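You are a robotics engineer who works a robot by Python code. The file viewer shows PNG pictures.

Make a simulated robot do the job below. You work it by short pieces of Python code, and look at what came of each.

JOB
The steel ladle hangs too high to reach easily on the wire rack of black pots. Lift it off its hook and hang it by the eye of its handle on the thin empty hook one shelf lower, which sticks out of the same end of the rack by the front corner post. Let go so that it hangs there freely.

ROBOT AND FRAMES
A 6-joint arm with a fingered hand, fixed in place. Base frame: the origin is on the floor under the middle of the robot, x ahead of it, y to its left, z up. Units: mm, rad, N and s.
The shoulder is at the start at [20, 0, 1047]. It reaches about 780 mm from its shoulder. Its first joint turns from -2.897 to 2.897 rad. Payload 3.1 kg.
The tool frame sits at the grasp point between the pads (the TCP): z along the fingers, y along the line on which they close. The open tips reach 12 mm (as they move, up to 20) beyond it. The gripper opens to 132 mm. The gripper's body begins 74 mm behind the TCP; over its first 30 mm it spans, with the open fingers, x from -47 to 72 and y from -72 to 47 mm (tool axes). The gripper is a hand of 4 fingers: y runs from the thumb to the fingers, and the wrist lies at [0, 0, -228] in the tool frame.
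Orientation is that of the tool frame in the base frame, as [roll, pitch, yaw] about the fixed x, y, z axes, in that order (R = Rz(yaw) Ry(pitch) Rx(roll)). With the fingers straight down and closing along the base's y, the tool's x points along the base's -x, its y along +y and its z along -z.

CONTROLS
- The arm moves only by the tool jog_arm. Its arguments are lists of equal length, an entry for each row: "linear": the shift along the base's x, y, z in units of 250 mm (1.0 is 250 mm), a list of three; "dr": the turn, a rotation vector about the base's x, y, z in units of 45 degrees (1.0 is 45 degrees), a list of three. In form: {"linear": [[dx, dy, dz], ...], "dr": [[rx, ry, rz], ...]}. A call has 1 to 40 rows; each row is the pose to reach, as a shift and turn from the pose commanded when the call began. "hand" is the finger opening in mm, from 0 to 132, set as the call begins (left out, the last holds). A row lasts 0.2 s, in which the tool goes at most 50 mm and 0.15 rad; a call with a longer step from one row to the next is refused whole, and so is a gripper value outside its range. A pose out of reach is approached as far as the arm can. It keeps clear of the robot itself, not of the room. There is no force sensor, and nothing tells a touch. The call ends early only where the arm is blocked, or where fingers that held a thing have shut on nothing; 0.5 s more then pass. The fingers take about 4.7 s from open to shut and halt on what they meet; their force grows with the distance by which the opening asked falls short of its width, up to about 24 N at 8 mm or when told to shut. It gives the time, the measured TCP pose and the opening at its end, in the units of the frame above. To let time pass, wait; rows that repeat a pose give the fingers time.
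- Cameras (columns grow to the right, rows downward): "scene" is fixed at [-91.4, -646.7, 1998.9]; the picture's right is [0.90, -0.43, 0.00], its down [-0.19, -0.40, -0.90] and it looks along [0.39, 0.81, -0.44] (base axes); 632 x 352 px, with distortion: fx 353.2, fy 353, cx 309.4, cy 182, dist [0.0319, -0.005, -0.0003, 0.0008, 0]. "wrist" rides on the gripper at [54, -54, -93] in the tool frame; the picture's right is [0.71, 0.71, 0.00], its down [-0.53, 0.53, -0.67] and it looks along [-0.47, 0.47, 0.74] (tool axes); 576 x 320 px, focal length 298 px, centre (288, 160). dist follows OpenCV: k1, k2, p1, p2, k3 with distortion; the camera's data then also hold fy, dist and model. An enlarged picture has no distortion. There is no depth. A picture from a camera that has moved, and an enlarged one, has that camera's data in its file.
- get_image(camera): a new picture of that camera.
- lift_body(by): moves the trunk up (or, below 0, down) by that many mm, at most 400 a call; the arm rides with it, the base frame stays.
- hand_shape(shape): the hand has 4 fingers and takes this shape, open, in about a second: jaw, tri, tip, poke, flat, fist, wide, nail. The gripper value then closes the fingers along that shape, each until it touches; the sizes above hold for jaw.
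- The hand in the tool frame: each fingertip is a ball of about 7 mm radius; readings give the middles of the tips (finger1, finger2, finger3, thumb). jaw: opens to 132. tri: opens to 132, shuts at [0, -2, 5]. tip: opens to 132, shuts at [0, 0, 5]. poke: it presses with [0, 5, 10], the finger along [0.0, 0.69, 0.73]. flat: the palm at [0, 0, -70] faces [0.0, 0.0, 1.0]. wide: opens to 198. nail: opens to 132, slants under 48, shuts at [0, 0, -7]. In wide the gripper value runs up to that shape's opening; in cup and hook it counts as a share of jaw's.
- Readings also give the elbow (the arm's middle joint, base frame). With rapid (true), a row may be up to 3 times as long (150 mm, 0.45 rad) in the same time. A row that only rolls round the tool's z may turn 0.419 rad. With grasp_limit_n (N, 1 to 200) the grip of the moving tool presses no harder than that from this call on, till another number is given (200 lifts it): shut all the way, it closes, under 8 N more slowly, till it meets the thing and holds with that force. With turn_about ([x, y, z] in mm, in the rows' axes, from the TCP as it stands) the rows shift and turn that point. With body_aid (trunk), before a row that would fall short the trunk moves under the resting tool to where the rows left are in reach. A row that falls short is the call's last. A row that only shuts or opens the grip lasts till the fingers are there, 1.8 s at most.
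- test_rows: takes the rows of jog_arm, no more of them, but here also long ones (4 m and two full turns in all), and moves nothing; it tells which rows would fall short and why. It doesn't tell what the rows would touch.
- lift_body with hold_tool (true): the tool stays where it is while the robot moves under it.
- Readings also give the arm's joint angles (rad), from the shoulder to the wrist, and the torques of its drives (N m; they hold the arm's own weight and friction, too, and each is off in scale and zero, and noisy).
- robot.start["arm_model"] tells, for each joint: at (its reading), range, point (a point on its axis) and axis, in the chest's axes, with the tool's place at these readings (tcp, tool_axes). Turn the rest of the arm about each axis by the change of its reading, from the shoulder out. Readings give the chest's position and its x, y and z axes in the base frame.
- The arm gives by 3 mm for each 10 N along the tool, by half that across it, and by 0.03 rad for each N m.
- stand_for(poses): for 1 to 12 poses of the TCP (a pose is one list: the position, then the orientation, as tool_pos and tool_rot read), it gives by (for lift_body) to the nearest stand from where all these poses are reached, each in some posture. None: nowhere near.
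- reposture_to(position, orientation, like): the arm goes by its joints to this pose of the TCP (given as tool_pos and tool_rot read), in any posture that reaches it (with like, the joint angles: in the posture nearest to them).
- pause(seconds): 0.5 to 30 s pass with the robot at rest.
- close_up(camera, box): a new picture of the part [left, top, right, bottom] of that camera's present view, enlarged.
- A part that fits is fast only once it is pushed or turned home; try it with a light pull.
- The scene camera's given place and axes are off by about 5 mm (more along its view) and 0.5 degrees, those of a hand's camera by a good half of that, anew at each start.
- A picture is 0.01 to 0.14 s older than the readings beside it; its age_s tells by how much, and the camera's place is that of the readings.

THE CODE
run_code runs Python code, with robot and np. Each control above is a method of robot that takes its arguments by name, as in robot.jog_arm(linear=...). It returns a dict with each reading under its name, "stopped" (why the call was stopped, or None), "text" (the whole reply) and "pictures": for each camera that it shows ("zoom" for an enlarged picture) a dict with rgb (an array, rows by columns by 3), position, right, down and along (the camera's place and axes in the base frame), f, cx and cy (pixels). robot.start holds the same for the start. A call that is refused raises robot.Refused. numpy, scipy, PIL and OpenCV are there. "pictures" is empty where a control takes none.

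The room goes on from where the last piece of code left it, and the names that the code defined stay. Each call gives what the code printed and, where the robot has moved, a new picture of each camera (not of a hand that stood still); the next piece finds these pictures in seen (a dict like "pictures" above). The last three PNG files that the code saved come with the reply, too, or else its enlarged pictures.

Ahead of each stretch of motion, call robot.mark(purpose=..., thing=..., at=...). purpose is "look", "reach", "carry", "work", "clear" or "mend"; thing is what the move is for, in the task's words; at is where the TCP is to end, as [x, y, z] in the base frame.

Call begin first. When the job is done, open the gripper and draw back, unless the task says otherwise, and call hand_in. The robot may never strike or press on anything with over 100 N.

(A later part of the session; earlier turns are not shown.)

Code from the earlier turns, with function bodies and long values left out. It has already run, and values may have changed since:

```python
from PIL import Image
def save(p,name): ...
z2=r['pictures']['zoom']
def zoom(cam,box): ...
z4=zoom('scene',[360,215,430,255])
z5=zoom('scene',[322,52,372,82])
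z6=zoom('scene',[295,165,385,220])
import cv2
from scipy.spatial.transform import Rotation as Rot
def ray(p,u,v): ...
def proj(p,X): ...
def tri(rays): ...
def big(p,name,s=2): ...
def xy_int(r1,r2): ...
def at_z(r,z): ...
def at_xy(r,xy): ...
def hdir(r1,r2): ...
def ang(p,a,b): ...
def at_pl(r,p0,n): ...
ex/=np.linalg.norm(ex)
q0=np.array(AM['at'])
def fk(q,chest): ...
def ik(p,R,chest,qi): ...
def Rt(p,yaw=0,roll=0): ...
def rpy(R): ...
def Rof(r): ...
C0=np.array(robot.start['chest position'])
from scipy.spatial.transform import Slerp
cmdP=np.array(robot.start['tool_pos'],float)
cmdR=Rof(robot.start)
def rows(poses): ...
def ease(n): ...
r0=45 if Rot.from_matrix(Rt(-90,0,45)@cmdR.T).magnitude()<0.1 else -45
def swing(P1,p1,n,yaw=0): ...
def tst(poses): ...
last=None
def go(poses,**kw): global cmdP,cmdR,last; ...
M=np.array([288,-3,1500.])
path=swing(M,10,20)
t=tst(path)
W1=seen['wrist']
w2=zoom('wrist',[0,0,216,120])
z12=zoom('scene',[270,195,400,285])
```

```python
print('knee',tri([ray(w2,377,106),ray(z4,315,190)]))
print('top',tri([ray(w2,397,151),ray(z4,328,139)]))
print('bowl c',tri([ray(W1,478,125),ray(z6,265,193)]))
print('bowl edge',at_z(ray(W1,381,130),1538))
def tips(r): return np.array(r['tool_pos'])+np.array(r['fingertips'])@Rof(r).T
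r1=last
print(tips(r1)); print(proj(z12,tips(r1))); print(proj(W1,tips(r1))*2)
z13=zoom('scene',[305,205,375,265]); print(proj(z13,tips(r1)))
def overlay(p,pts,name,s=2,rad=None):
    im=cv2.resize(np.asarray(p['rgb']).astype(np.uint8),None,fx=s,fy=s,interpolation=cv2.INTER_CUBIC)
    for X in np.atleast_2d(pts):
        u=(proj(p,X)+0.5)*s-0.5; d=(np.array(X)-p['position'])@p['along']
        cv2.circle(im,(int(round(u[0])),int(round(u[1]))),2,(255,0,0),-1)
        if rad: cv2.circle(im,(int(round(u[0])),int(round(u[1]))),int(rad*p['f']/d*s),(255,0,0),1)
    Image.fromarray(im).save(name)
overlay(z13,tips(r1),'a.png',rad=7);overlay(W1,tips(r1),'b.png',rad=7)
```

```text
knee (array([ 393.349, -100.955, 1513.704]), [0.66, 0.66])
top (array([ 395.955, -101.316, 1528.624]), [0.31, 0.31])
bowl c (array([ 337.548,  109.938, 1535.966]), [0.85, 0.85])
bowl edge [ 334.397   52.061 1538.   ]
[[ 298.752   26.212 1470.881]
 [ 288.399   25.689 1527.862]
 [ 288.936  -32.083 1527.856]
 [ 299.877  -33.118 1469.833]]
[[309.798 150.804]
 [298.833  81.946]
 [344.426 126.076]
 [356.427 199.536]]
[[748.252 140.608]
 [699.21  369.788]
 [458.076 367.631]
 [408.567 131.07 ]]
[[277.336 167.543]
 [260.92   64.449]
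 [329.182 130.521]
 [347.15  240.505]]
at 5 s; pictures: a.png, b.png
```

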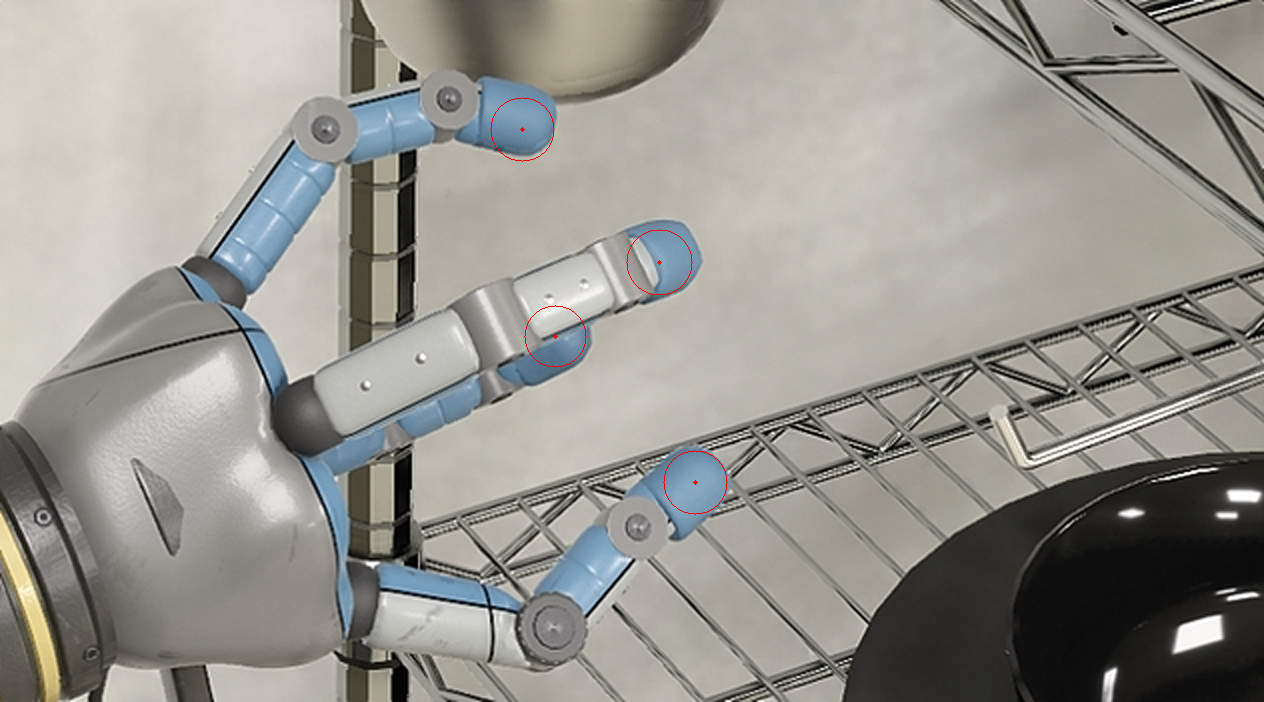

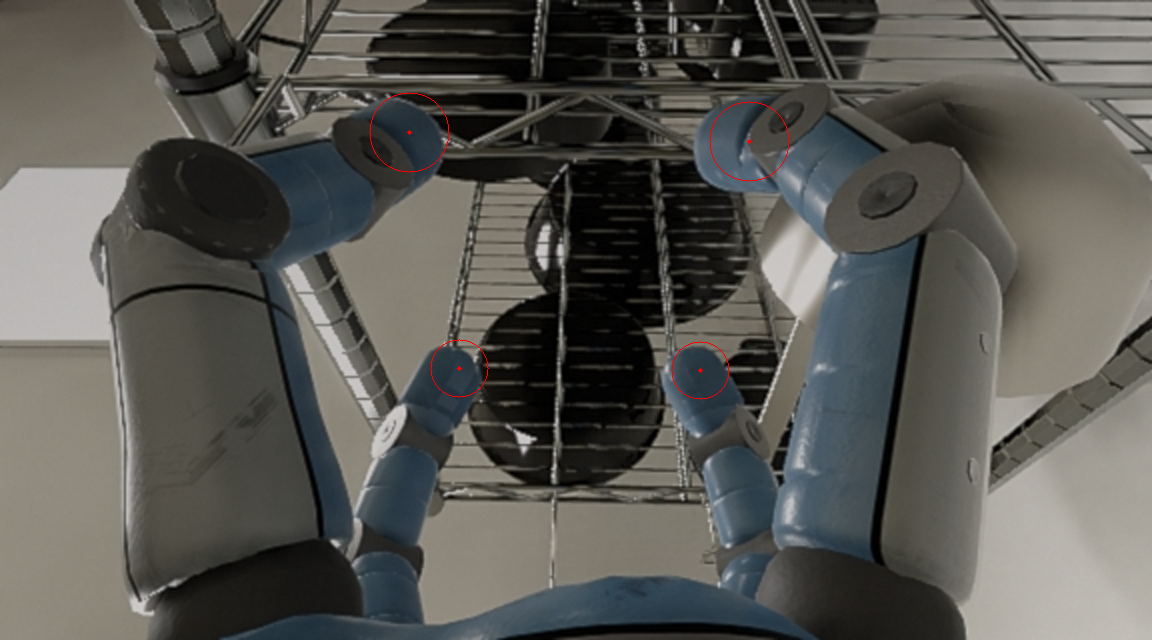

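```python
robot.mark(purpose='reach',thing='steel ladle',at=[288,-3,1710])
last=robot.lift_body(by=210); print(last['text'])
cmdP=cmdP+[0,0,210]
```

```text
t: 8.3
tool_pos: [288.3, -1.1, 1708.0]
tool_rot: [1.326, 0.772, 1.398]
finger_gap: 69.5
shape: jaw
fingertips: [[41.0, 0.4, 5.2], [-0.4, 40.9, 4.9], [-41.1, -0.1, 5.5], [0.0, -42.5, 6.2]]
joint angles: [0.093, -0.726, 0.0, 1.677, 0.211, 0.452, -0.96]
joint torques: [0.7, 2.14, -0.11, -3.55, -0.04, -0.79, 0.06]
elbow: [-137.3, 16.3, 1484.8]
trunk travel left (down, up): [-381.0, 4.0]
chest position: [-0.3, 2.0, 1255.7]
chest axes: [[1.0, 0.0, 0.0002], [0.0, 1.0, -0.0008], [-0.0002, 0.0008, 1.0]]
at 8 s; pictures: scene, wrist
```

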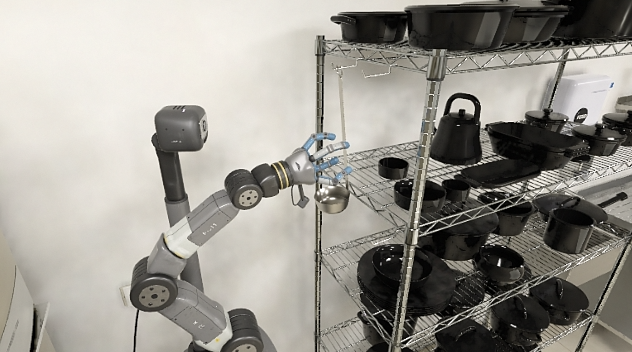

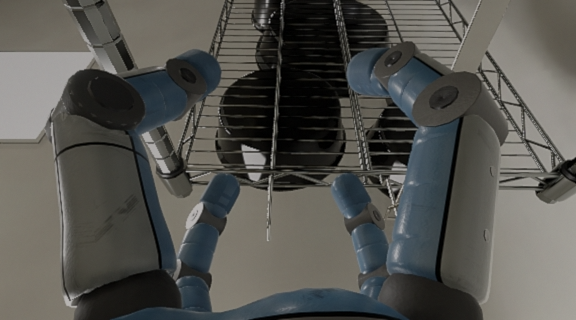

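```python
W2=seen['wrist'];S2=seen['scene']
w3=zoom('wrist',[410,0,554,80]); w4=zoom('wrist',[345,170,453,230]); z14=zoom('scene',[300,60,390,135])
```

```text
at 8 s; pictures: 047_zoom.png, 048_zoom.png, 049_zoom.png
```

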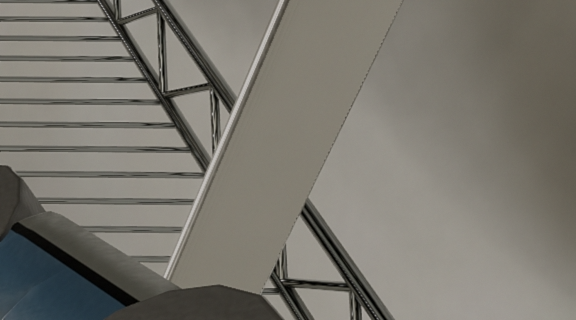

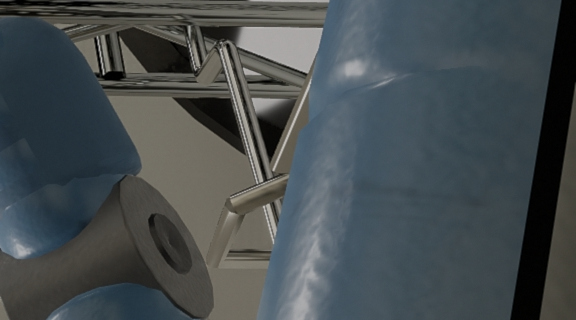

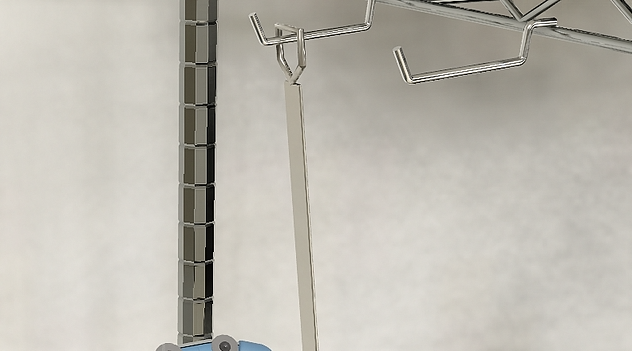

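```python
def wc(p):
    p=dict(p); p['position']=np.array(p['position'])+1.7*np.array(p['right'])-0.7*np.array(p['down']); return p
def plane(p,a,b):
    o,d1=ray(p,*a);_,d2=ray(p,*b);n=np.cross(d1,d2);return o,n/np.linalg.norm(n)
def line_at_z(pls,z):
    A=np.array([n[:2] for o,n in pls]);b=np.array([n@o-n[2]*z for o,n in pls]);return np.r_[np.linalg.lstsq(A,b,rcond=None)[0],z]
near=[plane(wc(w3),(289,0),(170,280)),plane(z14,(299.5,90),(315,345))]
far=[plane(wc(w3),(405,0),(263,290)),plane(z14,(285,90),(301.5,345))]
for z in(1700,1772,1850): print(line_at_z(near,z),line_at_z(far,z))
print('knee',tri([ray(wc(w4),224,47),ray(z5,422,158)]))
print('eye near mid',tri([ray(wc(w4),233,205),ray(z5,260,258)]))
print('eye near top',tri([ray(wc(w4),214,260),ray(z5,256,168)]))
print('hook2 tip',tri([ray(wc(W2),268,240),ray(z2,330,148)]))
```

```text
[ 364.898   97.487 1700.   ] [ 364.495  111.894 1700.   ]
[ 356.722   97.913 1772.   ] [ 356.289  112.242 1772.   ]
[ 347.864   98.374 1850.   ] [ 347.4    112.619 1850.   ]
knee (array([ 390.374,  105.181, 1878.105]), [0.08, 0.08])
eye near mid (array([ 346.319,   93.715, 1862.952]), [0.02, 0.02])
eye near top (array([ 344.719,   94.385, 1880.253]), [0.26, 0.26])
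hook2 tip (array([ 326.031,  -19.73 , 1887.84 ]), [0.15, 0.15])
at 8 s; pictures: none, as the robot has not moved
```

```python
def curve(pts,R1,n):
    # Bezier from the commanded pose through control points
    C=[cmdP]+[np.array(p,float) for p in pts]; sl=Slerp([0,1],Rot.from_matrix([cmdR,R1])); out=[]
    for s in ease(n):
        s=min(s,1.0);c=list(C)
        while len(c)>1: c=[a*(1-s)+b*s for a,b in zip(c[:-1],c[1:])]
        out.append((c[0],sl(s).as_matrix()))
    return out
RGs=Rt(7,1.4); zt=RGs[:,2]
H=np.array([357.6,105.1,1771.]); G=H-4.5*zt; PRE=G-28*zt
path=curve([(298,95,1765),PRE],RGs,12)
t=tst(path);print(t)
if t.startswith('every'):
    robot.mark(purpose='reach',thing='steel ladle',at=G.tolist())
    go(path,hand=52)
r2=last
```

```text
every row is in reach
t: 11.8
tool_pos: [325.0, 104.4, 1766.0]
tool_rot: [1.393, 0.776, 1.468]
finger_gap: 51.2
shape: jaw
fingertips: [[32.4, -0.3, 6.5], [0.0, 33.3, 6.3], [-33.2, 0.2, 6.5], [-0.1, -32.9, 5.7]]
joint angles: [-0.89, -0.302, 0.0, 1.121, -1.141, 0.983, -0.049]
joint torques: [-0.13, -1.56, -0.19, -2.52, -0.52, -0.58, -0.02]
elbow: [-13.3, -39.4, 1527.6]
joints allow a turn about the tool's z of: [2.967, -2.967]
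trunk travel left (down, up): [-381.0, 4.0]
chest position: [0.2, 2.0, 1255.4]
chest axes: [[1.0, 0.0, -0.0003], [0.0, 1.0, -0.0008], [0.0003, 0.0008, 1.0]]
stopped None err [-0.352  0.088 -1.039] [ 0.089 -0.25  -0.106]
at 12 s; pictures: scene, wrist
```

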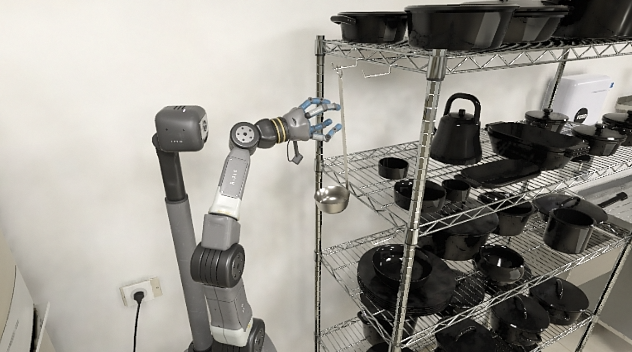

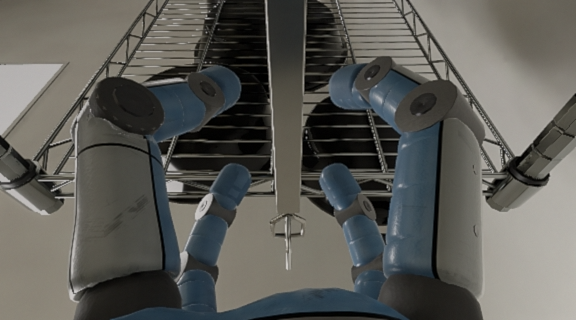

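```python
W3=seen['wrist']
w5=zoom('wrist',[216,195,360,275]); w6=zoom('wrist',[180,55,396,205]); z15=zoom('scene',[300,90,380,145])
save(w5,'a.png'); overlay(wc(w6),tips(r2),'b.png',rad=7); overlay(z15,np.vstack([tips(r2),H]),'c.png',rad=7)
```

```text
at 12 s; pictures: a.png, b.png, c.png
```

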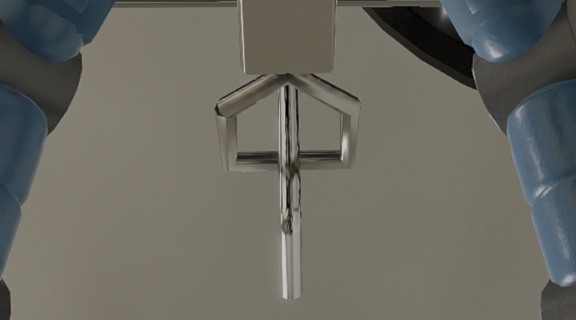

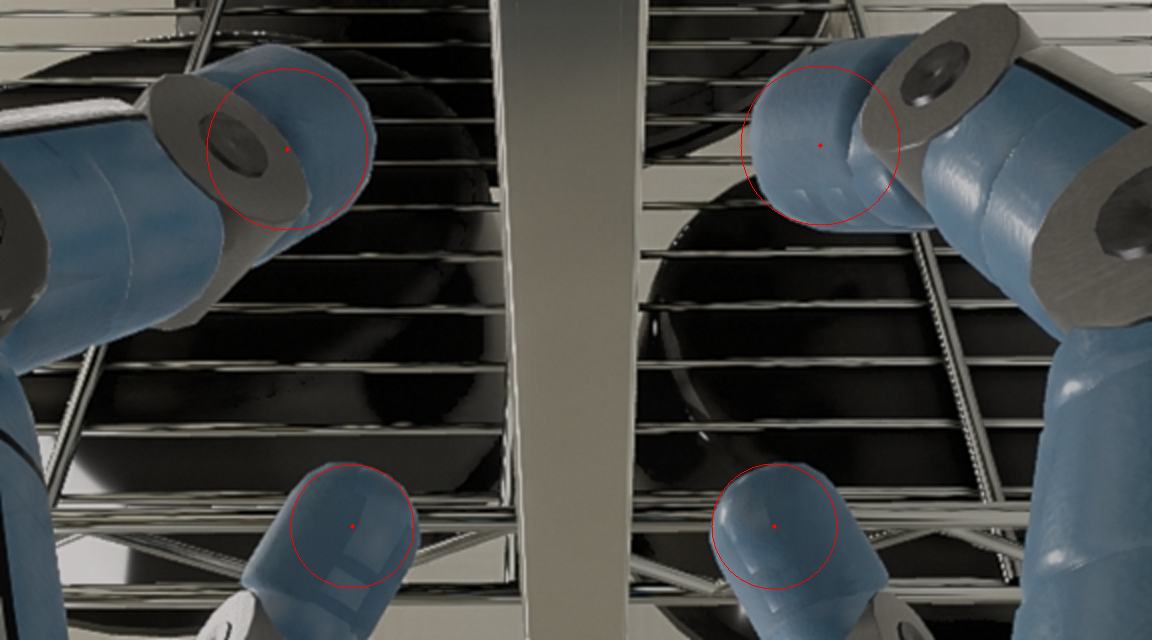

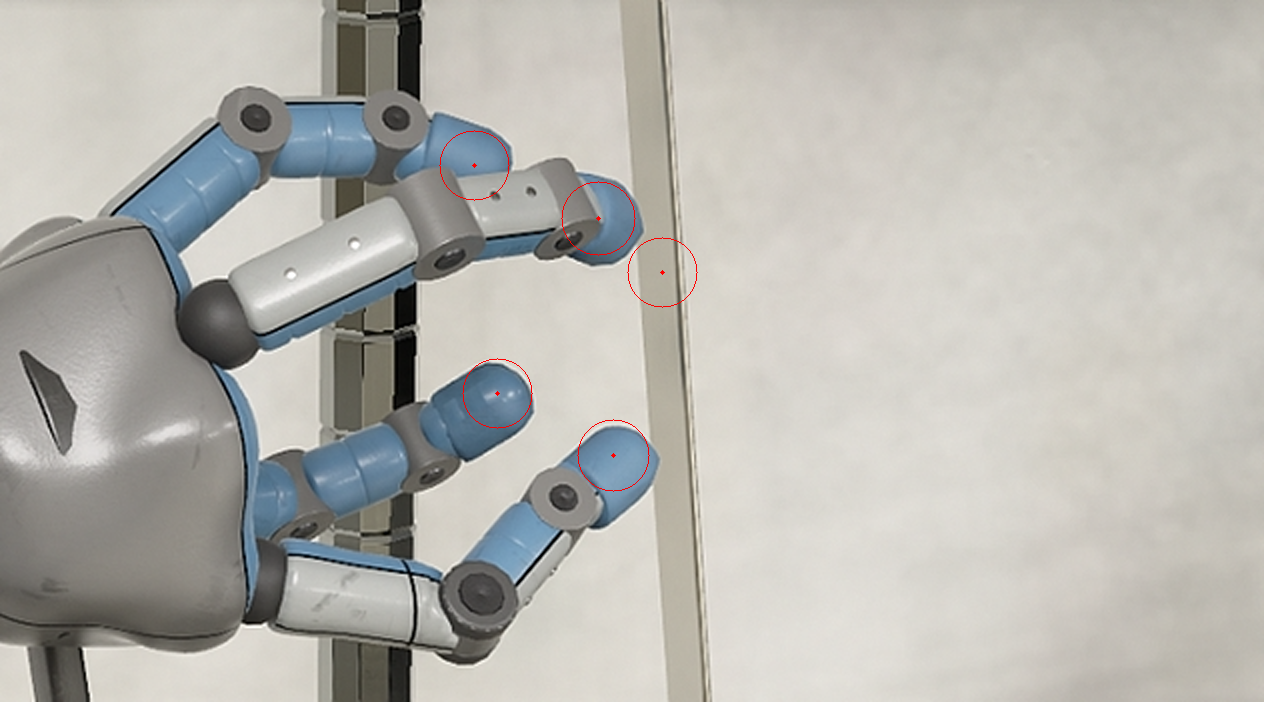

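```python
cen=[plane(wc(w6),(571/2,75),(576/2,263)),plane(z14,(293.5,90),(309.5,345)),plane(wc(w3),(343,0),(212,285))]
for z in(1750,1771,1850): print(line_at_z(cen,z),line_at_z(cen[:2],z),line_at_z(cen[::2],z))
E={}
for n,a,b in [('tip',(291,296),(133,130)),('bend',(290,222),(168,200)),('topN',(230,163),(256,168)),('topF',(347,160),(197,157)),('midN',(225,109),(260,258)),('midF',(352,106),(203,240)),('V',(288,78),(232,298))]:
    E[n],e=tri([ray(wc(w5),*a),ray(z5,*b)]); print(n,E[n],e)
print(tips(r2),tips(r2).mean(0))
```

```text
[ 360.698  105.862 1750.   ] [ 360.479  106.152 1750.   ] [ 362.187  106.175 1750.   ]
[ 358.338  105.964 1771.   ] [ 358.094  106.287 1771.   ] [ 359.999  106.313 1771.   ]
[ 349.46   106.348 1850.   ] [ 349.121  106.796 1850.   ] [ 351.767  106.831 1850.   ]
tip [ 322.743  106.062 1887.453] [0.72, 0.72]
bend [ 330.684  105.896 1873.84 ] [1.03, 1.03]
topN [ 344.893   95.373 1880.335] [0.67, 0.67]
topF [ 344.233  117.128 1879.608] [0.27, 0.27]
midN [ 346.449   95.11  1863.054] [0.69, 0.69]
midF [ 346.332  117.448 1863.264] [0.39, 0.39]
V [ 346.758  106.115 1853.585] [0.68, 0.68]
[[ 333.851  127.336 1743.916]
 [ 327.745  127.98  1790.187]
 [ 328.994   81.115 1790.215]
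 [ 334.106   81.297 1743.678]] [ 331.174  104.432 1766.999]
at 12 s; pictures: none, as the robot has not moved
```

```python
H=np.array([358.4,105.9,1771.]); G=H-4.7*zt
robot.mark(purpose='reach',thing='steel ladle',at=G.tolist())
go(curve([G],RGs,4))
go([(G,RGs)],hand=0,grasp_limit_n=14)
r3=last
```

```text
t: 12.9
tool_pos: [353.8, 104.4, 1769.3]
tool_rot: [1.395, 0.777, 1.469]
finger_gap: 51.2
shape: jaw
fingertips: [[32.4, -0.3, 6.5], [0.0, 33.3, 6.3], [-33.2, 0.2, 6.5], [-0.1, -32.9, 5.7]]
joint angles: [-0.742, -0.223, 0.0, 1.038, -0.998, 0.89, -0.119]
joint torques: [0.28, -1.83, -0.13, -2.54, -0.52, -0.76, 0.07]
elbow: [-0.9, -21.5, 1533.5]
joints allow a turn about the tool's z of: [3.142, -2.793]
trunk travel left (down, up): [-381.0, 4.0]
chest position: [1.0, 0.9, 1256.4]
chest axes: [[1.0, 0.0, -0.0004], [0.0, 1.0, -0.0009], [0.0004, 0.0009, 1.0]]
stopped None err [ 0.064 -1.386 -1.127] [ 0.04  -0.163 -0.129]
t: 15.0
tool_pos: [353.9, 104.4, 1769.3]
tool_rot: [1.395, 0.777, 1.469]
finger_gap: 5.1
shape: jaw
fingertips: [[9.2, -0.7, 5.6], [0.1, 9.9, 6.4], [-9.6, -0.5, 6.0], [-0.1, -10.4, 6.1]]
joint angles: [-0.742, -0.225, 0.0, 1.038, -1.0, 0.89, -0.119]
joint torques: [-0.14, -2.55, -0.18, -2.58, -0.58, -0.6, 0.06]
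elbow: [-0.9, -21.5, 1533.5]
joints allow a turn about the tool's z of: [3.142, -2.793]
trunk travel left (down, up): [-381.0, 4.0]
chest position: [1.2, 0.8, 1256.4]
chest axes: [[1.0, 0.0, -0.0005], [0.0, 1.0, -0.0009], [0.0005, 0.0009, 1.0]]
stopped in row 1: the held thing left the tool; the commanded pose is now the measured one
stopped stopped in row 1: the held thing left the tool; the commanded pose is now the measured one err [ 0.164 -1.386 -1.127] [ 0.04  -0.163 -0.129]
at 15 s; pictures: scene, wrist
```

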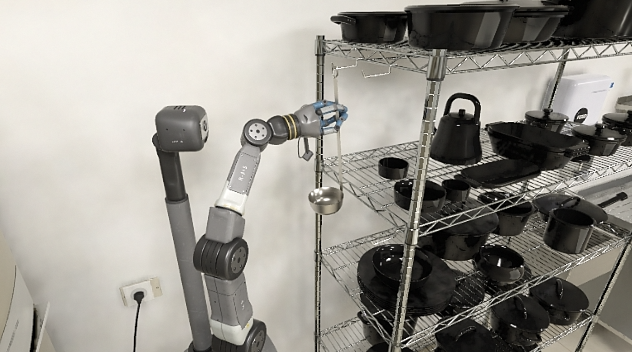

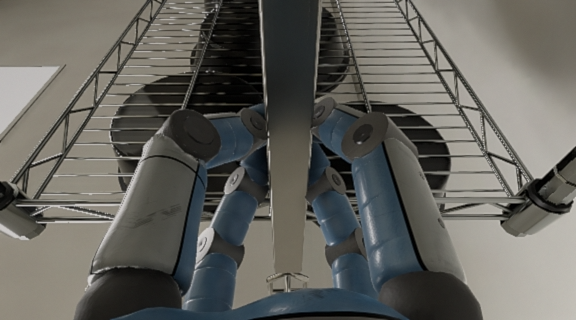

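```python
cmdP=np.array(last['tool_pos'],float);cmdR=Rof(last)
w7=zoom('wrist',[150,70,430,230]); w8=zoom('wrist',[216,235,360,315]); z16=zoom('scene',[285,55,400,145])
big(w7,'a.png');big(w8,'b.png');big(z16,'c.png')
```

```text
at 15 s; pictures: a.png, b.png, c.png
```

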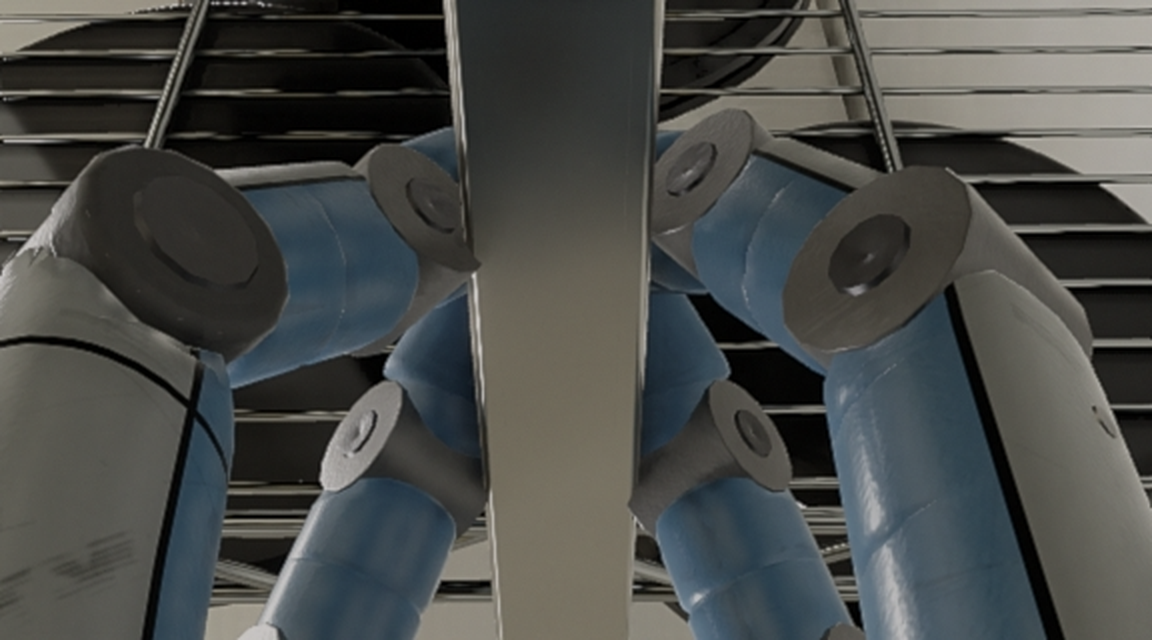

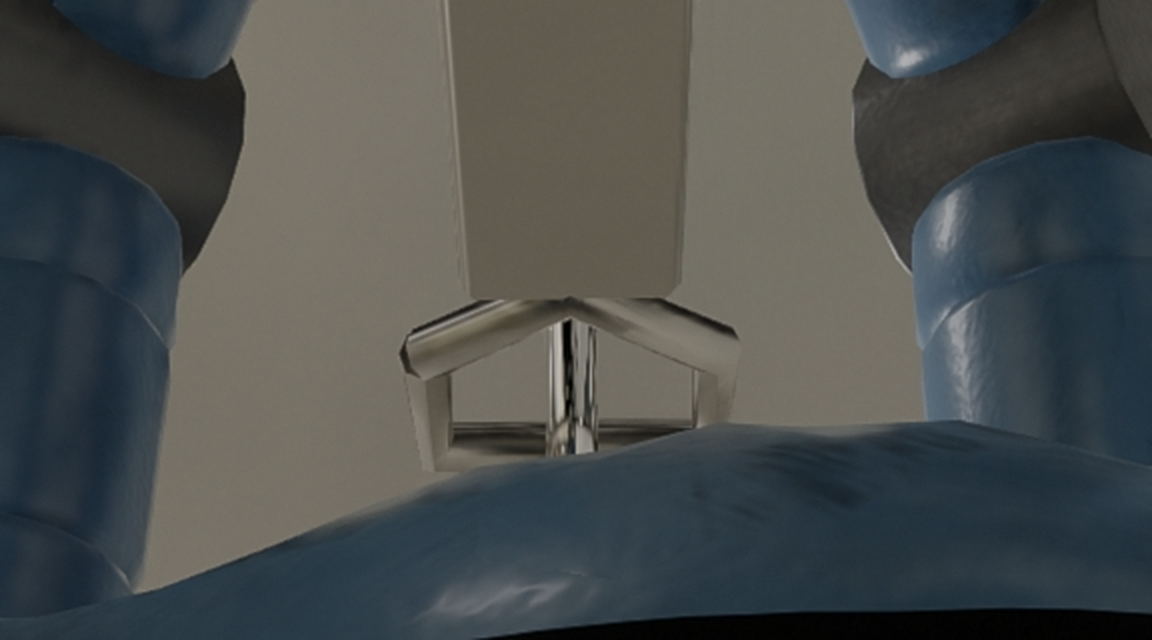

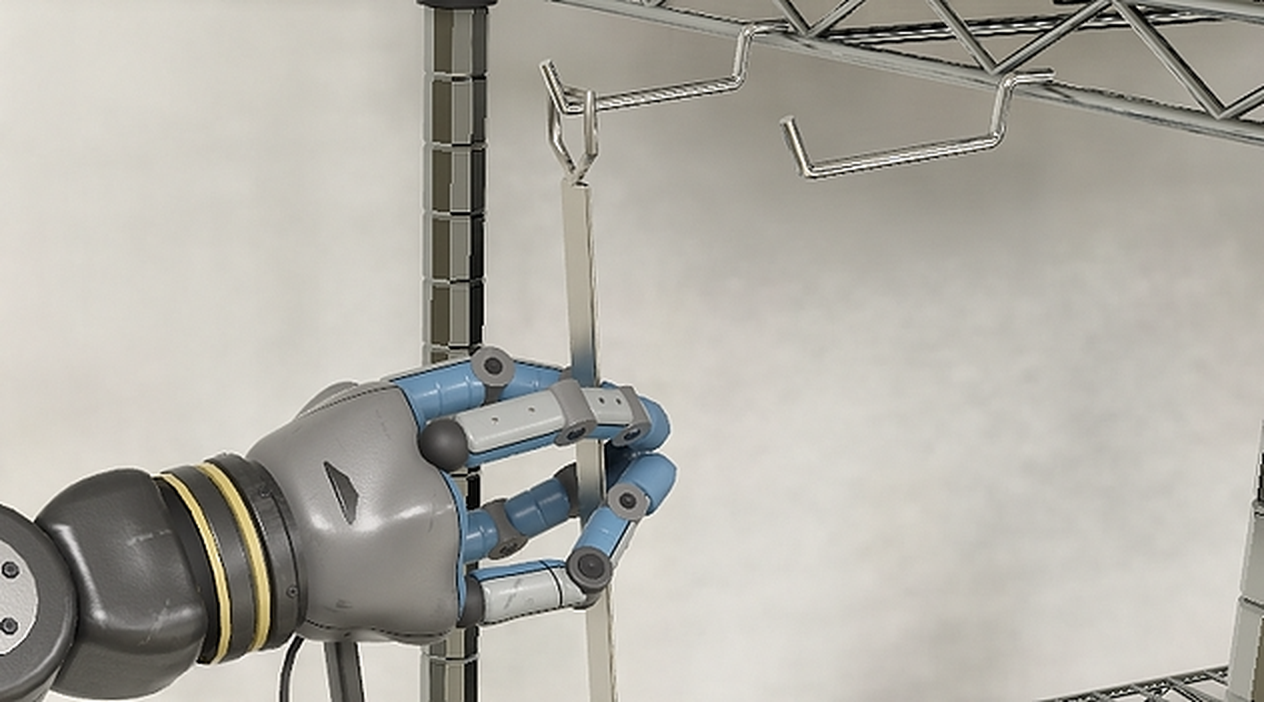

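```python
z17=zoom('scene',[322,52,372,82]); z18=zoom('scene',[300,95,370,138]); z19=zoom('scene',[295,165,385,220])
r=robot.get_image(camera='wrist'); print(r['text'])
big(z17,'a.png');big(z18,'b.png');save(z19,'c.png')
```

```text
taken
at 15 s; pictures: a.png, b.png, c.png
```

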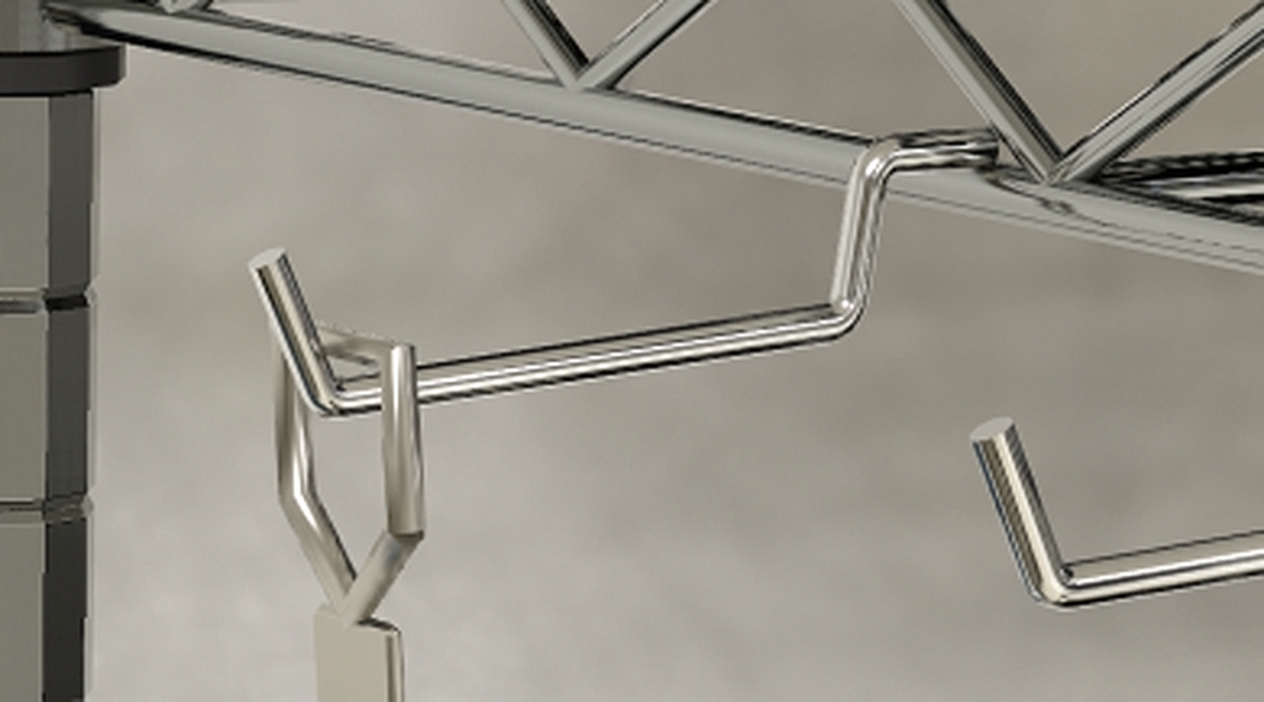

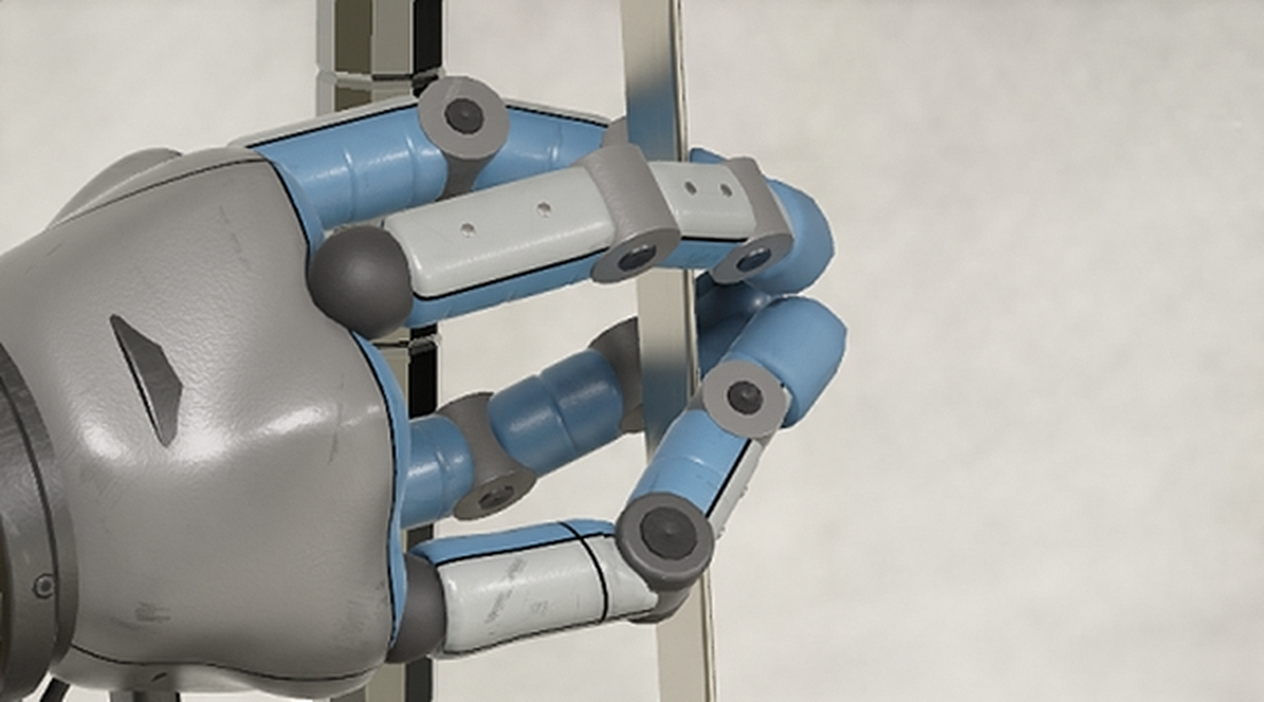

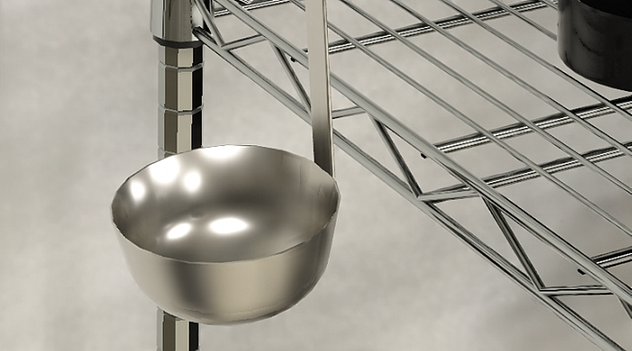

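```python
def Rh(a,psi,p):
    # hand about a handle with up-axis a; psi: 0 = facing its flat side, 90 = along its width
    a=np.array(a,float)/np.linalg.norm(a); n=ex-(ex@a)*a;n/=np.linalg.norm(n); w0=np.cross(a,n)
    psi=np.radians(psi);p=np.radians(p); w=np.cos(psi)*n+np.sin(psi)*w0
    z=np.cos(p)*w+np.sin(p)*a;u=np.cos(p)*a-np.sin(p)*w;l=np.cross(u,z)
    return np.array([(l-u)/2**.5,(l+u)/2**.5,z]).T
a0=np.array([-0.113,0.003,1]);a0/=np.linalg.norm(a0)
R2=Rh(a0,74,13); H2=np.array([350.5,106,1732]); G2=H2-6*R2[:,2]
Cn=np.array(last['chest position']); qn=np.array(last['joint angles'])
for d,dz in [((0,0,0),0),((-15,0,20),0),((-60,0,22),0),((-60,-207,22),0),((-60,-207,-345),-300),((0,-207,-365),-300),((0,-207,-365),-200),((-20,-260,-375),-300)]:
    q,e=ik(G2+d,R2,Cn+[0,0,dz],qn); pts=fk(q,Cn+[0,0,dz])[2]; print(d,dz,q,round(e,1),pts[3].round(0),pts[5].round(0))
print(tst([(G2,R2),(G2+[-15,0,20],R2),(G2+[-60,0,22],R2)]))
robot.mark(purpose='mend',thing='steel ladle',at=cmdP.tolist())
go([(cmdP,cmdR)],hand=60)
```

```text
(0, 0, 0) 0 [ 0.39   0.146  0.     0.966  1.865  1.599 -1.986] 0.0 [  88.  -28. 1524.] [ 299. -115. 1674.]
(-15, 0, 20) 0 [ 0.41   0.149  0.     0.871  1.877  1.589 -1.893] 0.0 [  89.  -30. 1524.] [ 284. -115. 1694.]
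(-60, 0, 22) 0 [ 0.482 -0.019  0.     1.07   1.914  1.658 -1.902] 0.0 [  46.  -13. 1532.] [ 239. -115. 1696.]
(-60, -207, 22) 0 [ 0.983  0.608  0.     0.245  2.301  1.822 -1.519] 24.6 [ 123. -154. 1463.] [ 224. -305. 1666.]
(-60, -207, -345) -300 [ 0.97   0.639  0.     0.333  2.242  2.007 -1.628] 7.5 [ 129. -158. 1158.] [ 244. -326. 1338.]
(0, -207, -365) -300 [ 0.858  0.758  0.     0.245  2.153  1.918 -1.712] 1.7 [ 160. -162. 1133.] [ 297. -320. 1307.]
(0, -207, -365) -200 [ 0.845  0.338  0.     1.301  1.806  2.007 -2.387] 44.9 [ 102.  -92. 1305.] [ 283. -296. 1320.]
(-20, -260, -375) -300 [ 0.974  0.809  0.     0.245  2.224  1.986 -1.693] 13.5 [ 145. -184. 1122.] [ 268. -365. 1285.]
every row is in reach
t: 16.4
tool_pos: [353.4, 104.3, 1769.4]
tool_rot: [1.393, 0.776, 1.468]
finger_gap: 58.4
shape: jaw
fingertips: [[36.8, 0.0, 5.0], [0.0, 35.9, 5.9], [-35.6, -0.2, 4.9], [-0.4, -35.4, 6.0]]
joint angles: [-0.744, -0.225, 0.0, 1.038, -1.0, 0.89, -0.119]
joint torques: [0.23, -1.93, -0.16, -2.81, -0.45, -0.69, 0.02]
elbow: [-0.9, -21.5, 1533.5]
joints allow a turn about the tool's z of: [3.142, -2.793]
trunk travel left (down, up): [-381.0, 4.0]
chest position: [0.9, 0.8, 1256.4]
chest axes: [[1.0, 0.0, -0.0003], [0.0, 1.0, -0.0008], [0.0003, 0.0008, 1.0]]
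stopped None err [-0.5 -0.1  0.1] [ 0.049 -0.087  0.023]
at 16 s; pictures: scene, wrist
```

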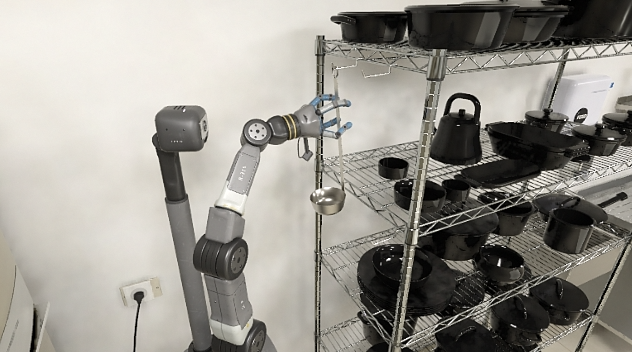

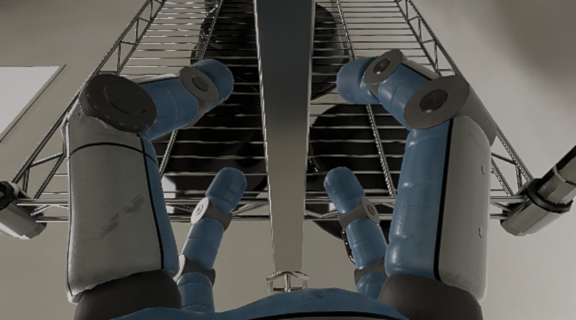

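```python
qs=np.array([0.8,0.3,0,1.0,1.9,1.8,-2.0])
for p in (13,18,24):
  for psi in (74,68,62):
    for dz in (-200,-230,-260,-290):
        R=Rh(a0,psi,p);out=[]
        for d in [(-30,-207,-345),(10,-207,-365)]:
            q,e=ik(H2-6*R[:,2]+d,R,Cn+[0,0,dz],qs); out+= [q[3],q[5],e]
        print(p,psi,dz,np.array(out).round(2))
w9=zoom('wrist',[150,0,430,300]); z20=zoom('scene',[280,55,400,220])
```

```text
13 74 -200 [ 1.36  2.01 55.84  1.24  2.01 39.97]
13 74 -230 [ 1.13  2.01 47.15  1.    2.01 31.37]
13 74 -260 [ 0.03  1.95 14.9   0.39  2.01 10.67]
13 74 -290 [0.46 2.01 1.54 0.24 1.92 0.91]
13 68 -200 [ 1.44  2.01 40.61  1.33  2.01 24.31]
13 68 -230 [ 1.27  2.01 32.92  1.17  2.01 16.97]
13 68 -260 [ 1.03  2.01 21.6   0.96  2.01  6.01]
13 68 -290 [0.77 2.01 3.58 0.73 1.97 0.  ]
13 62 -200 [ 1.51  2.01 25.41  1.42  2.01  8.67]
13 62 -230 [ 1.37  2.01 18.29  1.28  2.01  1.93]
13 62 -260 [1.19 2.01 8.62 1.13 1.98 0.  ]
13 62 -290 [0.99 1.99 0.   0.95 1.93 0.  ]
18 74 -200 [ 1.43  2.01 57.03  1.31  2.01 42.12]
18 74 -230 [ 1.24  2.01 47.37  1.11  2.01 32.62]
18 74 -260 [ 0.28  2.01 26.    0.66  2.01 17.16]
18 74 -290 [0.6  2.01 8.55 0.66 1.99 0.  ]
18 68 -200 [ 1.51  2.01 42.25  1.4   2.01 27.07]
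18 68 -230 [ 1.36  2.01 33.45  1.26  2.01 18.61]
18 68 -260 [ 1.16  2.01 21.67  1.08  2.01  7.17]
18 68 -290 [0.95 2.01 5.28 0.9  1.97 0.  ]
18 62 -200 [ 1.58  2.01 27.49  1.49  2.01 12.03]
18 62 -230 [ 1.45  2.01 19.2   1.36  2.01  4.09]
18 62 -260 [1.29 2.01 8.68 1.23 1.98 0.  ]
18 62 -290 [1.12 1.99 0.   1.08 1.93 0.  ]
24 74 -200 [ 1.51  2.01 58.88  1.39  2.01 45.36]
24 74 -230 [ 1.35  2.01 48.08  1.22  2.01 34.77]
24 74 -260 [ 1.11  2.01 33.74  1.    2.01 20.38]
24 74 -290 [ 0.86  2.01 14.    0.86  2.01  1.67]
24 68 -200 [ 1.59  2.01 44.75  1.49  2.01 31.13]
24 68 -230 [ 1.46  2.01 34.66  1.36  2.01 21.38]
24 68 -260 [ 1.29  2.01 22.13  1.2   2.01  9.16]
24 68 -290 [1.12 2.01 6.28 1.05 1.98 0.  ]
24 62 -200 [ 1.67  2.01 30.62  1.57  2.01 16.92]
24 62 -230 [ 1.55  2.01 20.96  1.46  2.01  7.61]
24 62 -260 [1.4  2.01 9.39 1.33 1.99 0.  ]
24 62 -290 [1.26 1.99 0.   1.2  1.94 0.  ]
at 18 s; pictures: 069_zoom.png, 070_zoom.png
```

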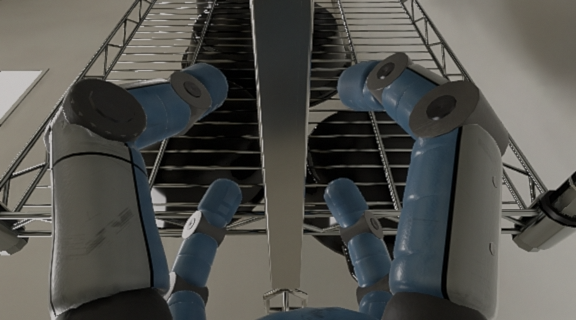

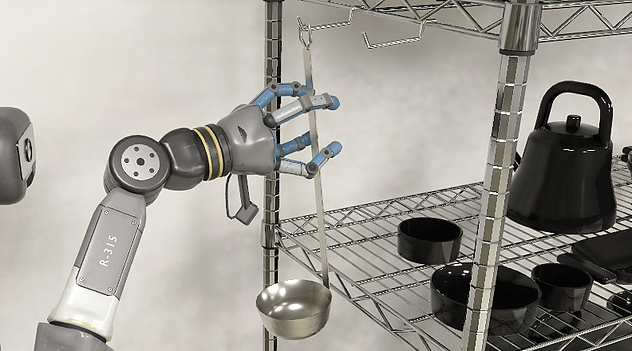

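```python
for p in (13,20,27):
  for psi in (74,68,62,56):
    for dz in (-300,-320,-340,-360,-380):
        R=Rh(a0,psi,p);out=[]
        for d in [(-25,-207,-345),(10,-207,-365)]:
            q,e=ik(H2-6*R[:,2]+d,R,Cn+[0,0,dz],qs); out+= [q[3],q[5],e]
        if out[2]+out[5]<0.1: print(p,psi,dz,np.array(out).round(2))
print('other side')
for p in (13,20,27):
  for psi in (-74,-62,-56):
    for zz in (0,-40,-80):
        R=Rh(a0,psi,p);out=[]
        for d in [(0,0,zz),(-20,0,zz+20)]:
            q,e=ik(H2-6*R[:,2]+d,R,Cn,qs*[-1,1,1,1,-1,1,-.2]); out+= [q[3],q[5],e]
        if out[2]+out[5]<0.1: print(p,psi,zz,np.array(out).round(2),fk(q,Cn)[2][5])
```

```text
13 68 -300 [0.67 1.98 0.   0.62 1.93 0.  ]
13 62 -300 [0.9  1.95 0.   0.88 1.91 0.  ]
13 62 -320 [0.71 1.9  0.   0.69 1.86 0.  ]
13 56 -300 [1.06 1.91 0.   1.06 1.86 0.  ]
13 56 -320 [0.92 1.86 0.   0.92 1.82 0.  ]
13 56 -340 [0.72 1.81 0.   0.74 1.77 0.  ]
13 56 -360 [0.32 1.7  0.   0.43 1.7  0.  ]
20 68 -300 [0.94 1.99 0.   0.89 1.95 0.  ]
20 68 -320 [0.77 1.93 0.   0.72 1.89 0.  ]
20 68 -340 [0.52 1.84 0.   0.43 1.8  0.  ]
20 62 -300 [1.09 1.95 0.   1.07 1.91 0.  ]
20 62 -320 [0.96 1.9  0.   0.94 1.87 0.  ]
20 62 -340 [0.8  1.84 0.   0.78 1.81 0.  ]
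20 62 -360 [0.55 1.76 0.   0.53 1.73 0.  ]
20 56 -300 [1.23 1.9  0.   1.22 1.86 0.  ]
20 56 -320 [1.12 1.86 0.   1.11 1.82 0.  ]
20 56 -340 [0.98 1.81 0.   0.98 1.77 0.  ]
20 56 -360 [0.81 1.75 0.   0.82 1.72 0.  ]
20 56 -380 [0.55 1.67 0.   0.58 1.65 0.  ]
27 74 -320 [0.83 1.96 0.   0.75 1.93 0.  ]
27 74 -340 [0.64 1.88 0.   0.52 1.84 0.  ]
27 68 -300 [1.12 2.   0.   1.07 1.96 0.  ]
27 68 -320 [1.   1.94 0.   0.95 1.91 0.  ]
27 68 -340 [0.86 1.88 0.   0.81 1.85 0.  ]
27 68 -360 [0.66 1.8  0.   0.6  1.77 0.  ]
27 62 -300 [1.25 1.95 0.   1.21 1.92 0.  ]
27 62 -320 [1.15 1.91 0.   1.11 1.87 0.  ]
27 62 -340 [1.02 1.85 0.   0.99 1.82 0.  ]
27 62 -360 [0.87 1.79 0.   0.85 1.76 0.  ]
27 62 -380 [0.67 1.71 0.   0.65 1.68 0.  ]
27 56 -300 [1.37 1.9  0.   1.34 1.86 0.  ]
27 56 -320 [1.27 1.86 0.   1.25 1.82 0.  ]
27 56 -340 [1.16 1.81 0.   1.15 1.78 0.  ]
27 56 -360 [1.04 1.75 0.   1.03 1.73 0.  ]
27 56 -380 [0.88 1.69 0.   0.88 1.67 0.  ]
other side
13 -62 -40 [0.79 1.86 0.   0.7  1.86 0.  ] [ 225.779  304.646 1646.559]
13 -62 -80 [1.08 1.94 0.   1.04 1.96 0.  ] [ 225.774  304.64  1606.55 ]
13 -56 -40 [0.99 1.81 0.   0.91 1.82 0.  ] [ 205.73   291.909 1644.327]
13 -56 -80 [1.23 1.88 0.   1.18 1.9  0.  ] [ 205.726  291.903 1604.32 ]
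20 -74 -40 [0.54 1.9  0.   0.43 1.87 0.  ] [ 274.748  315.634 1624.51 ]
20 -62 0 [0.66 1.74 0.   0.53 1.72 0.  ] [ 232.799  297.486 1659.823]
20 -62 -40 [1.01 1.86 0.   0.96 1.86 0.  ] [ 232.795  297.48  1619.813]
20 -62 -80 [1.23 1.95 0.   1.2  1.96 0.  ] [ 232.79   297.475 1579.807]
20 -56 0 [0.89 1.72 0.   0.8  1.71 0.  ] [ 213.464  285.203 1657.67 ]
20 -56 -40 [1.16 1.81 0.   1.11 1.82 0.  ] [ 213.46   285.197 1617.663]
20 -56 -80 [1.36 1.88 0.   1.33 1.9  0.  ] [ 213.456  285.191 1577.658]
27 -74 -40 [0.85 1.94 0.   0.82 1.93 0.  ] [ 281.046  304.672 1598.894]
27 -62 0 [0.92 1.76 0.   0.86 1.75 0.  ] [ 241.272  287.465 1634.45 ]
27 -62 -40 [1.17 1.87 0.   1.14 1.86 0.  ] [ 241.269  287.46  1594.444]
27 -62 -80 [1.36 1.95 0.   1.34 1.96 0.  ] [ 241.265  287.455 1554.44 ]
27 -56 0 [1.08 1.72 0.   1.03 1.71 0.  ] [ 222.94   275.819 1632.411]
27 -56 -40 [1.3  1.81 0.   1.27 1.81 0.  ] [ 222.937  275.814 1592.406]
27 -56 -80 [1.48 1.89 0.   1.45 1.9  0.  ] [ 222.933  275.809 1552.402]
at 18 s; pictures: none, as the robot has not moved
```

```python
import time
def edges_row(p,row,c0,c1):
    g=np.asarray(p['rgb']).astype(float).mean(2)[row-2:row+3,c0:c1].mean(0); return g
ims=[]
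for i in range(6):
    z=zoom('scene',[305,150,365,220]); ims.append(z); time.sleep(0.2)
Image.fromarray(np.hstack([np.asarray(z['rgb'])[:,170:430] for z in ims]).astype(np.uint8)).save('a.png')
wi=[]
for i in range(6):
    z=robot.get_image(camera='wrist')['pictures']['wrist']; wi.append(z); time.sleep(0.2)
Image.fromarray(np.hstack([np.asarray(z['rgb'])[:,200:380] for z in wi]).astype(np.uint8)).save('b.png')
```

```text
at 18 s; pictures: a.png, b.png
```

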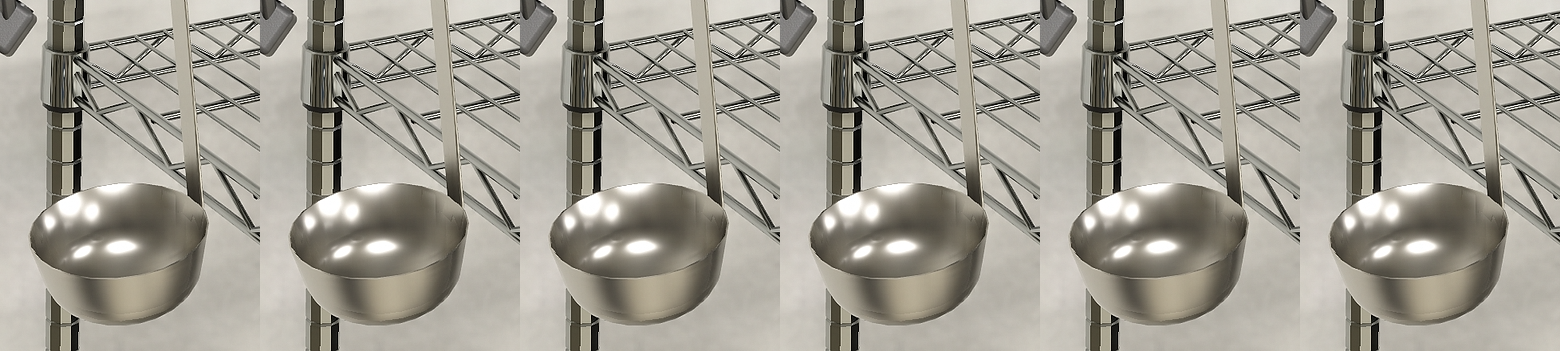

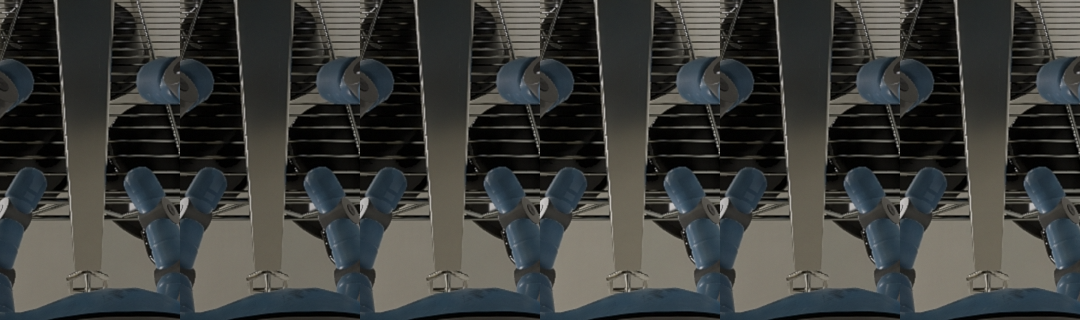

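```python
z21=zoom('scene',[315,58,365,98]); z22=zoom('scene',[315,135,365,185]); W4=wi[-1]
w10=zoom('wrist',[216,230,360,310])
save(z21,'a.png');save(z22,'b.png');big(W4,'c.png')
```

```text
at 18 s; pictures: a.png, b.png, c.png
```

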